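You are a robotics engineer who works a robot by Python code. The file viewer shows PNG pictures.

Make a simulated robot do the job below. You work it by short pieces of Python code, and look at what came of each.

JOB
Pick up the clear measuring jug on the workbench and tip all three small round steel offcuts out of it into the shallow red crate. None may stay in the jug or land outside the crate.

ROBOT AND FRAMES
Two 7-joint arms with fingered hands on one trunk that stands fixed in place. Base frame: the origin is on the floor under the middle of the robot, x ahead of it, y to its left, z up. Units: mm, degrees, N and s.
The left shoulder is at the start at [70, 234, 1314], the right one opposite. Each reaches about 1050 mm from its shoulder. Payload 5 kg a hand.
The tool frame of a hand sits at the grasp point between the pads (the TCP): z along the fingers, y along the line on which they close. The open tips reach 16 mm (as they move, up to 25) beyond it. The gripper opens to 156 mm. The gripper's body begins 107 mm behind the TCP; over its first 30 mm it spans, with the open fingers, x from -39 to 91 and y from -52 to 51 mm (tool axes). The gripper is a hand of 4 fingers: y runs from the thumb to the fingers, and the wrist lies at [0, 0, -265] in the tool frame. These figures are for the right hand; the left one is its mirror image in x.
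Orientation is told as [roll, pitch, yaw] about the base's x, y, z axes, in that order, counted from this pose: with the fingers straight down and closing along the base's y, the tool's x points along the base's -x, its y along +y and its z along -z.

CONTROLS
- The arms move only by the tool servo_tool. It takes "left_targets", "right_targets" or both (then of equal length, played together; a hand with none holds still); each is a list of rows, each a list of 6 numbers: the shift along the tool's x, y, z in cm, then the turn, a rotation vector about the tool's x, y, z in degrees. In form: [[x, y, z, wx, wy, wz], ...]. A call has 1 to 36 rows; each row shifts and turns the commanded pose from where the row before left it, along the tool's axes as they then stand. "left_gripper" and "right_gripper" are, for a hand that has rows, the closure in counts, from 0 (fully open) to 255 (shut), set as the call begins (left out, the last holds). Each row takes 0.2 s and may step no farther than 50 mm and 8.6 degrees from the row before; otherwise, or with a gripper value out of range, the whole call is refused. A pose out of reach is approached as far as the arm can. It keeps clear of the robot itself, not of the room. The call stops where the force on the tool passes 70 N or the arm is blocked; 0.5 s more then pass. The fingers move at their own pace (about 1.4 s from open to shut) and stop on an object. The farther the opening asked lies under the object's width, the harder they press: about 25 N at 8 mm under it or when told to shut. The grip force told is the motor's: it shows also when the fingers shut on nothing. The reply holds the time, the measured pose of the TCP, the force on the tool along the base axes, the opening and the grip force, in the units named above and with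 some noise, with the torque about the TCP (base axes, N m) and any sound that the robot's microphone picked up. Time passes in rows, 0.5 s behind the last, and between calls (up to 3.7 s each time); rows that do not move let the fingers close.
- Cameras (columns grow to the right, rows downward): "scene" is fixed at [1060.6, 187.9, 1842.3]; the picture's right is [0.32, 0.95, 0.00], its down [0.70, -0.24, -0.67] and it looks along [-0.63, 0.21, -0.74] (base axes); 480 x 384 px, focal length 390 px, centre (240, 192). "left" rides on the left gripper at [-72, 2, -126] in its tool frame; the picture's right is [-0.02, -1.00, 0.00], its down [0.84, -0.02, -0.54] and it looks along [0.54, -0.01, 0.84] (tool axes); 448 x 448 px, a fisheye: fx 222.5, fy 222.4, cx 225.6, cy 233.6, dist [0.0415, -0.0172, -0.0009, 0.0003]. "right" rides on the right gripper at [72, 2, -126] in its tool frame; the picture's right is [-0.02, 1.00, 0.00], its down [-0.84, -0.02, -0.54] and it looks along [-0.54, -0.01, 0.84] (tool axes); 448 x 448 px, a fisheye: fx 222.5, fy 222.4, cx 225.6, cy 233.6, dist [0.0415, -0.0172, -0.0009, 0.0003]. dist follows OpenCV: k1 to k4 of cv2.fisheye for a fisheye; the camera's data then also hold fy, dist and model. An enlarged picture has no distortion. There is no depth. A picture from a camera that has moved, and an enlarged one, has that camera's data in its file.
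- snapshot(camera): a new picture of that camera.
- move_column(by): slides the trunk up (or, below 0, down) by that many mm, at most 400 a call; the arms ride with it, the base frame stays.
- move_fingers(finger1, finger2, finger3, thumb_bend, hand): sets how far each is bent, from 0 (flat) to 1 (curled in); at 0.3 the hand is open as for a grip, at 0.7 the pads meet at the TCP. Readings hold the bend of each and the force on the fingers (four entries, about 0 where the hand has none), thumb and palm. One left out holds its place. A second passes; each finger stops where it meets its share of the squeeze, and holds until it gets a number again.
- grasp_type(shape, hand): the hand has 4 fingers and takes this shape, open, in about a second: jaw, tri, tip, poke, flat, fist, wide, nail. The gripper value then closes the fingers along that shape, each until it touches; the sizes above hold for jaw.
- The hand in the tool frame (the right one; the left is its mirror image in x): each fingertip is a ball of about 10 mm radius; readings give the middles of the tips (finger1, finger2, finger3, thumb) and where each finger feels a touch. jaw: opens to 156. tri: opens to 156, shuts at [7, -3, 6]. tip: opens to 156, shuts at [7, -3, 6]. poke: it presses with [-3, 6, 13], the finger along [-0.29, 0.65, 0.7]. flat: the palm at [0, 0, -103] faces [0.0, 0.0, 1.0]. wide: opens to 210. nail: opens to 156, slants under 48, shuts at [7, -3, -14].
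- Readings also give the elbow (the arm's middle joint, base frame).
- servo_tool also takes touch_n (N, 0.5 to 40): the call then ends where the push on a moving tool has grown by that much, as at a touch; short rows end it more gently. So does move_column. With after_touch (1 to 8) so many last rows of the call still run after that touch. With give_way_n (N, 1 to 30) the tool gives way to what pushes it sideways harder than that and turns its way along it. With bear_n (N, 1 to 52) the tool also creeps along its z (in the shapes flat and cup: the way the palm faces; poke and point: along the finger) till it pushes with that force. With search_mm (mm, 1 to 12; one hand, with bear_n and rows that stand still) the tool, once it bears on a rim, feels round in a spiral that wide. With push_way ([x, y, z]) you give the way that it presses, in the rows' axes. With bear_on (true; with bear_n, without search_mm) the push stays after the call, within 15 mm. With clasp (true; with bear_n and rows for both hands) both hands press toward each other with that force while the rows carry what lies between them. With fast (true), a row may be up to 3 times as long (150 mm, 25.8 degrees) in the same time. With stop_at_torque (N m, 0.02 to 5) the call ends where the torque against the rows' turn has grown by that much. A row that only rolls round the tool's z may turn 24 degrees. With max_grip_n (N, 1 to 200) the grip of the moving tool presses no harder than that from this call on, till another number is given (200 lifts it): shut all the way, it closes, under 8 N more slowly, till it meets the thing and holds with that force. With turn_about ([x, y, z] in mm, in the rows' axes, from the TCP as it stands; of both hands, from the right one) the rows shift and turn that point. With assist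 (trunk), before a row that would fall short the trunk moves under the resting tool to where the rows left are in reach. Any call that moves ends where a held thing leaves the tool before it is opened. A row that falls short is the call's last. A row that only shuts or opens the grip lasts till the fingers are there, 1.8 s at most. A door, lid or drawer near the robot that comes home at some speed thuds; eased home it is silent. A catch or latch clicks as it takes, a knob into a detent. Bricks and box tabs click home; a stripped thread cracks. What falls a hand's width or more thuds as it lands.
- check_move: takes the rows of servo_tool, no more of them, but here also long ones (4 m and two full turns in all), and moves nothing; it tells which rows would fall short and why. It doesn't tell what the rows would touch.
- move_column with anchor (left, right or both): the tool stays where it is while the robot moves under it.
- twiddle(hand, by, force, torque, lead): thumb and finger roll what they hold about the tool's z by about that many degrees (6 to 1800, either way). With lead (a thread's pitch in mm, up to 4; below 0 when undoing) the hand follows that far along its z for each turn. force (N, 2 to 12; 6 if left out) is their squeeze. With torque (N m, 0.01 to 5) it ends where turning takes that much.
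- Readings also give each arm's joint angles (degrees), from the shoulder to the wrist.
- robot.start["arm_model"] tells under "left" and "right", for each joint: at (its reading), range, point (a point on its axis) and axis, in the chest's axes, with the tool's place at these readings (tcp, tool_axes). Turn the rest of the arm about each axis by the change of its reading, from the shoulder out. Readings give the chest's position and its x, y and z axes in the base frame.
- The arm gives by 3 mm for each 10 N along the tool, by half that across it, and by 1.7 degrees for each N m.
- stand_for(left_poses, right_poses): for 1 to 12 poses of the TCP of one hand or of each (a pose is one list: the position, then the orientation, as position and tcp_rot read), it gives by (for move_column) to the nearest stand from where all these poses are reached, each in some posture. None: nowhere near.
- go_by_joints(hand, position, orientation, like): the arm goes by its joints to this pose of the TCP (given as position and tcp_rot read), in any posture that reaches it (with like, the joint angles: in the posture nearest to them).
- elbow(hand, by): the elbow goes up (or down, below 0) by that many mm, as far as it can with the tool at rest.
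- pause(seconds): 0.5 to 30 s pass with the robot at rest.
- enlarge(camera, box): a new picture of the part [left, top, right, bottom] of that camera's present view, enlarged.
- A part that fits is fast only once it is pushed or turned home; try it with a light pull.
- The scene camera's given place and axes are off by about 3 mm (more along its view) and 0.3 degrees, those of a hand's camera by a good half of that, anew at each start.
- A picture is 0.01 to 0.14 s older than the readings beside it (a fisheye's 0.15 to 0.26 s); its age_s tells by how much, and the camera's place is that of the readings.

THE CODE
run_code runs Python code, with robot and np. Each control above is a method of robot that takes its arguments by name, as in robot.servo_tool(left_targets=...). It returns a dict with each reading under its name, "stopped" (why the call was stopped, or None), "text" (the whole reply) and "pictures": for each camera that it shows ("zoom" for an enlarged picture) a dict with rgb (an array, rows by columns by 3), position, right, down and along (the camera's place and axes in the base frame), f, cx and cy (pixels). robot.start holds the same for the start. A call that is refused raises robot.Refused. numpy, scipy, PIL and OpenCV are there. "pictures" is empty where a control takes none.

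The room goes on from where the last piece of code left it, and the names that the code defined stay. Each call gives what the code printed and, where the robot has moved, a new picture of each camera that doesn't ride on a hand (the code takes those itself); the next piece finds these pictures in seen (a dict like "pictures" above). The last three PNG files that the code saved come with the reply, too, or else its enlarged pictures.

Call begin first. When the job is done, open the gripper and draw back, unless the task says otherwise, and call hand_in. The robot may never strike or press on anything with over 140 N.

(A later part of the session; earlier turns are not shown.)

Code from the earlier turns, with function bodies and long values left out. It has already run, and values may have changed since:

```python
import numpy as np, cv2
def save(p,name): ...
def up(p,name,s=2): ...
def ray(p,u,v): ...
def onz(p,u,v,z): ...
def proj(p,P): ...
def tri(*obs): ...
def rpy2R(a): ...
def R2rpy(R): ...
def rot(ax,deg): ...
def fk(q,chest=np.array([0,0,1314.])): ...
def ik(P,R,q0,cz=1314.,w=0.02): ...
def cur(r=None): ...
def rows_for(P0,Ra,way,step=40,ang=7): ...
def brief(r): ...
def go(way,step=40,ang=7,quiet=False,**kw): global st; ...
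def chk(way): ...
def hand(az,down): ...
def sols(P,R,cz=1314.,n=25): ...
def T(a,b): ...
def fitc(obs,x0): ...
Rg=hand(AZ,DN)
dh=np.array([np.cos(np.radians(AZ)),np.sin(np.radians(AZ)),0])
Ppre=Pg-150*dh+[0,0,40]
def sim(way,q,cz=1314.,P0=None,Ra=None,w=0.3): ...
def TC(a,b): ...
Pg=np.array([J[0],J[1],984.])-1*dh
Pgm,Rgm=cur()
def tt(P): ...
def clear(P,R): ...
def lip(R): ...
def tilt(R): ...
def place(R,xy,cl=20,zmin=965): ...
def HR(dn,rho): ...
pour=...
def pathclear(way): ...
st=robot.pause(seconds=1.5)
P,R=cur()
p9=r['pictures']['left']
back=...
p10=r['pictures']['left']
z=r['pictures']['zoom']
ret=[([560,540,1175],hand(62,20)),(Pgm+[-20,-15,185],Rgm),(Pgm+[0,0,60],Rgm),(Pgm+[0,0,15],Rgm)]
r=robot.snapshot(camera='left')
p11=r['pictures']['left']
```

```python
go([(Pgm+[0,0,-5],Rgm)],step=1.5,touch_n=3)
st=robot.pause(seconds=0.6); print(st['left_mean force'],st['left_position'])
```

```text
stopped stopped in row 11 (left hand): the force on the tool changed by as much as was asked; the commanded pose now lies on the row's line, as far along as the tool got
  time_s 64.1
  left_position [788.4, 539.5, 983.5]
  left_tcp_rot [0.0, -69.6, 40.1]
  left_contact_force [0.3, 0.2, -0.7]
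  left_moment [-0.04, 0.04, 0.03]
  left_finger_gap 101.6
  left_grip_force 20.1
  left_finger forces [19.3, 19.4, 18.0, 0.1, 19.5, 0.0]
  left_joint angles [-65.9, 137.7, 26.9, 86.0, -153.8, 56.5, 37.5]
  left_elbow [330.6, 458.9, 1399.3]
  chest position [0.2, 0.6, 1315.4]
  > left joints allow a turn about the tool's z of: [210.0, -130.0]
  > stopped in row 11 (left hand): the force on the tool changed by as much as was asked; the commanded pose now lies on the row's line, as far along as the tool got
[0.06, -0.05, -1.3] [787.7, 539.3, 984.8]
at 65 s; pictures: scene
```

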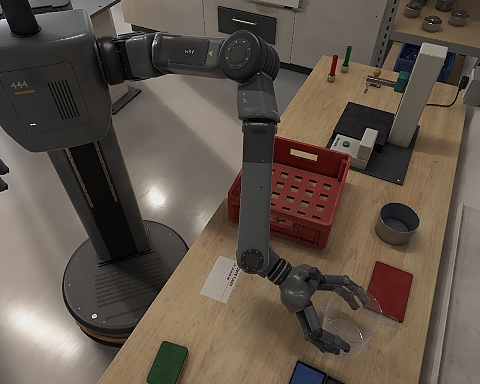

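```python
d=Rgm.T@np.array([0,0,-0.05])
st=robot.servo_tool(left_targets=[[*map(float,d),0,0,0]]*2+[[0]*6]*3); print(st['left_mean force'],st['left_position'])
st=robot.servo_tool(left_targets=[[0]*6]*6,left_gripper=0); brief(st)
r=robot.snapshot(camera='left'); p12=r['pictures']['left']; up(p12,'l.png')
```

```text
[-0.05, 0.29, -0.36] [787.9, 539.6, 984.6]
stopped None
  time_s 68.4
  left_position [788.1, 539.6, 984.4]
  left_tcp_rot [-0.1, -69.7, 40.2]
  left_contact_force [-0.1, -0.1, 0.3]
  left_moment [0.01, -0.04, 0.01]
  left_finger_gap 156.0
  left_grip_force 0.1
  left_finger forces [0.0, 0.0, 0.0, 0.0, 0.0, 0.0]
  left_joint angles [-66.0, 137.8, 26.9, 86.1, -154.1, 56.6, 37.7]
  left_elbow [331.5, 460.1, 1398.8]
  chest position [0.1, 0.5, 1315.4]
  > left joints allow a turn about the tool's z of: [210.0, -130.0]
at 68 s; pictures: scene, l.png
```

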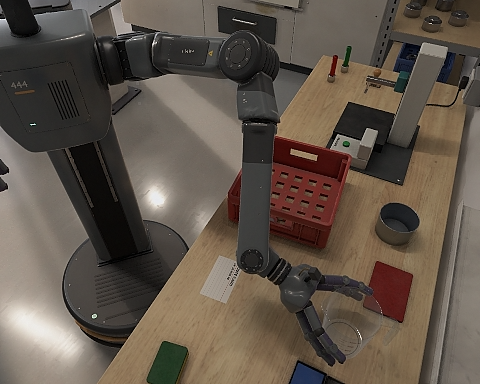

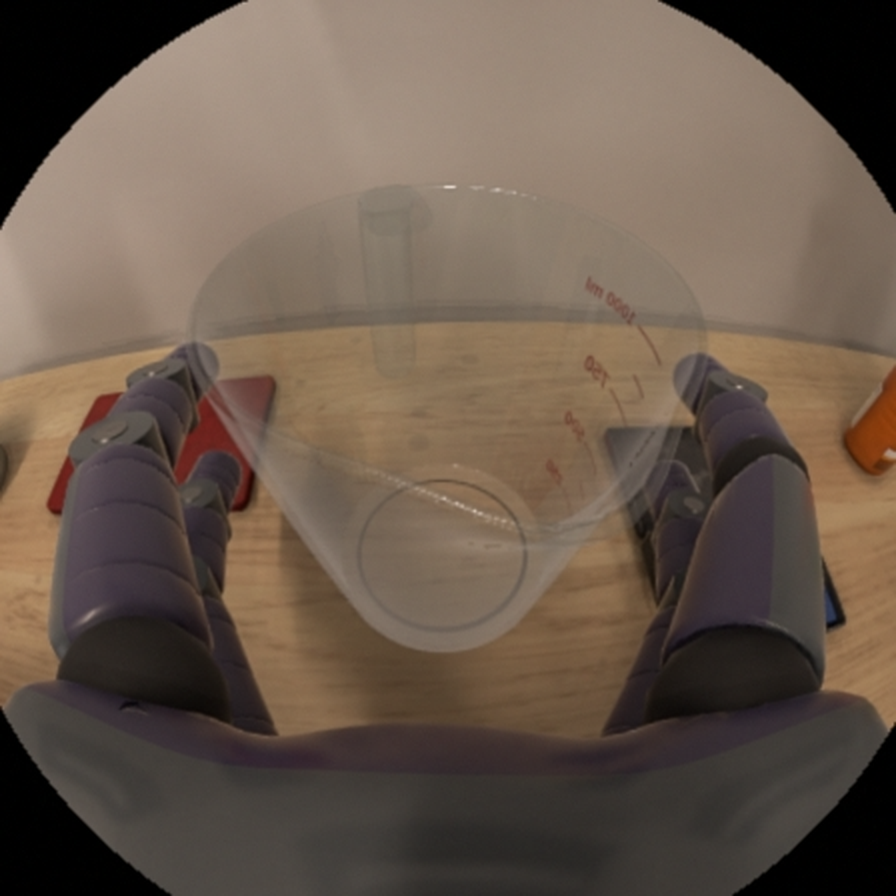

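```python
w=[(Pg-70*dh+[0,0,10],Rg),(Ppre,Rg),([640,430,1200],hand(35,35)),([400,520,1300],rpy2R([0,0,0]))]
chk(w)
go(w[:2],step=15,quiet=True)
go(w[2:],step=25,ang=5)
r=robot.snapshot(camera='left'); p13=r['pictures']['left']; up(p13,'l.png')
r=robot.enlarge(camera='scene',box=[312,282,408,362]); z=r['pictures']['zoom']; up(z,'zj3.png')
```

```text
every row is in reach
left fingertips at the last pose, as now bent (base frame): [[422.0, 607.0, 1293.0], [378.0, 607.0, 1294.0], [378.0, 432.0, 1292.0], [422.0, 432.0, 1293.0]]
stopped None
  time_s 76.0
  left_position [400.3, 522.6, 1299.3]
  left_tcp_rot [0.0, -0.1, 0.2]
  left_contact_force [-0.1, 0.1, 0.5]
  left_moment [0.0, 0.01, -0.02]
  left_finger_gap 156.0
  left_grip_force 0.1
  left_finger forces [0.0, 0.1, 0.1, 0.0, 0.1, 0.0]
  left_joint angles [37.8, 122.3, -25.2, 101.5, -61.6, 100.3, -93.1]
  left_elbow [-11.0, 538.0, 1471.7]
  chest position [0.1, 0.4, 1315.4]
  > left joints allow a turn about the tool's z of: [80.0, -280.0]
at 76 s; pictures: scene, l.png, zj3.png
```

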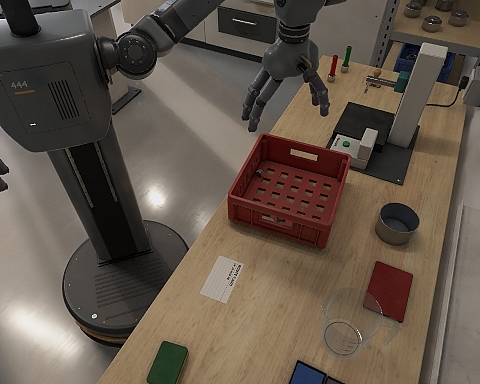

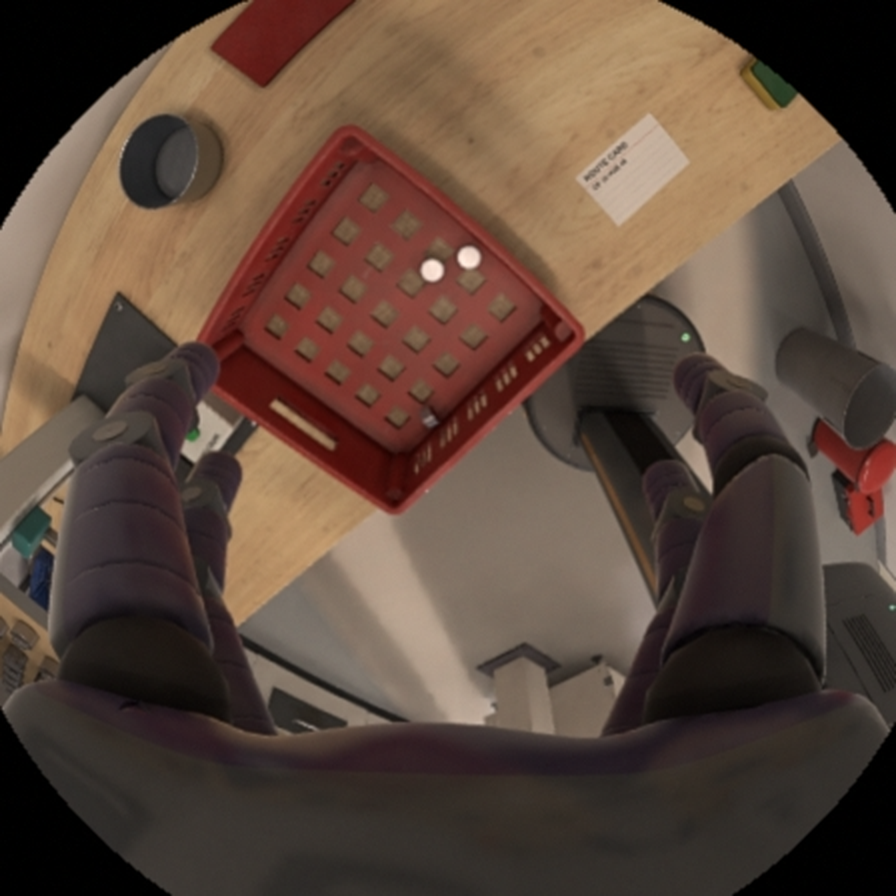

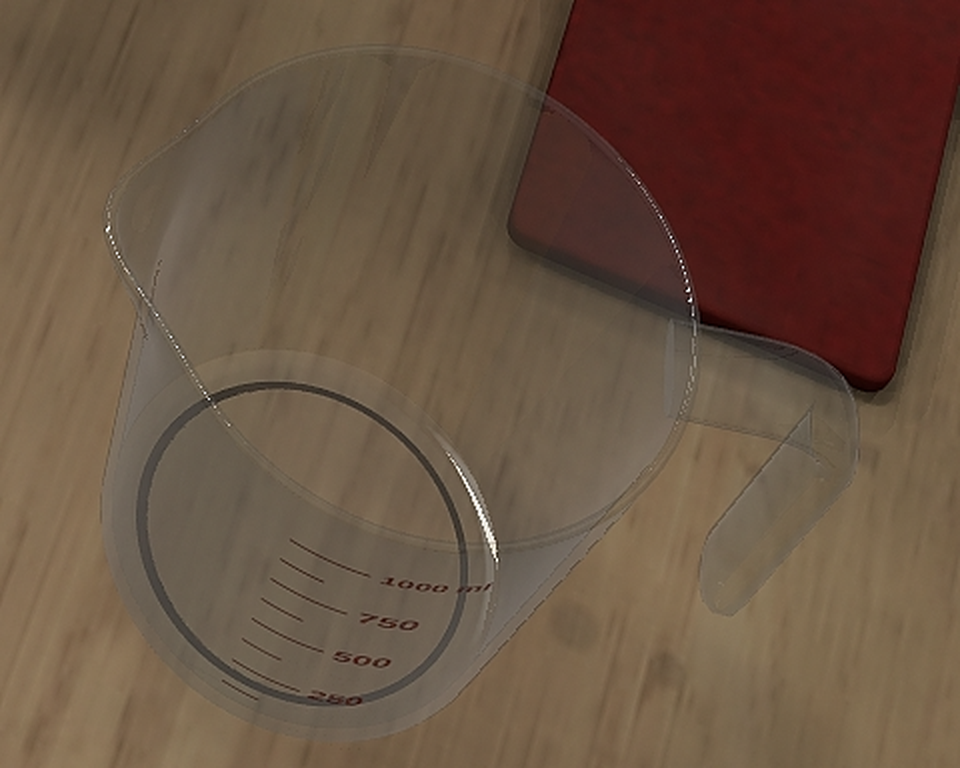

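```python
robot.pause(seconds=2)
r=robot.enlarge(camera='left',box=[95,55,300,260]); z=r['pictures']['zoom']; up(z,'zfin.png')
```

```text
at 78 s; pictures: scene, zfin.png
```

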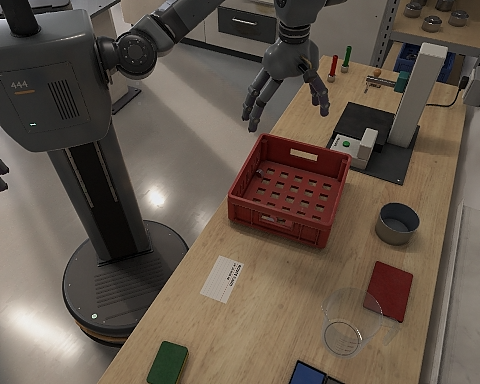

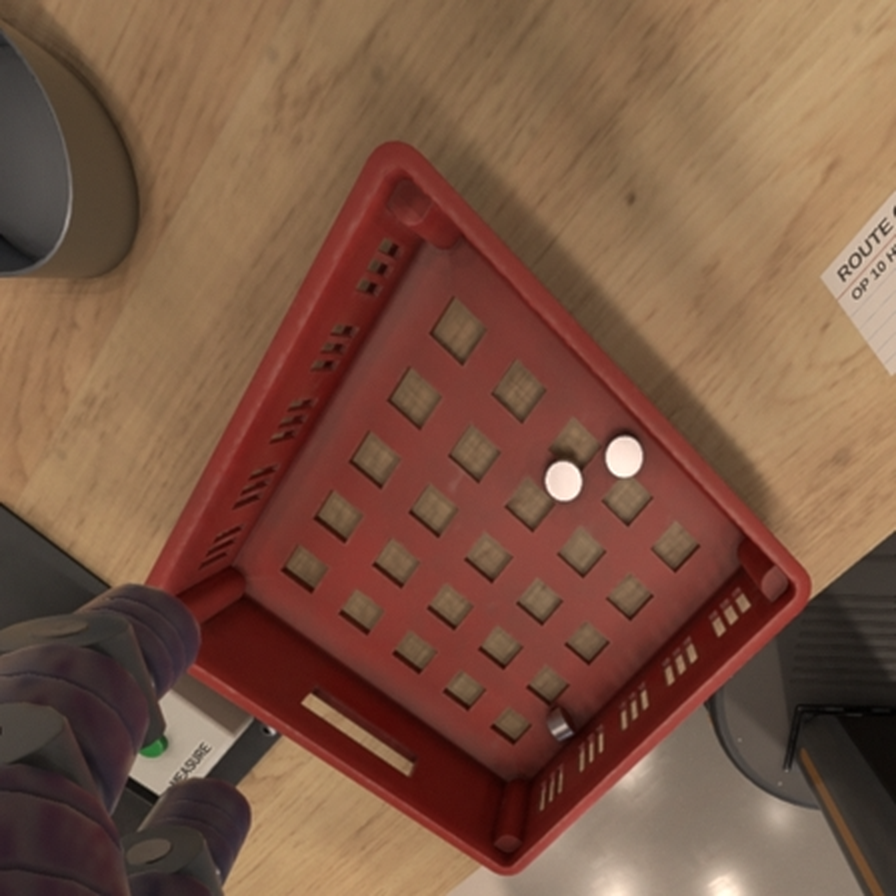

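Request:
hand_in()

```text
Handed in.
```

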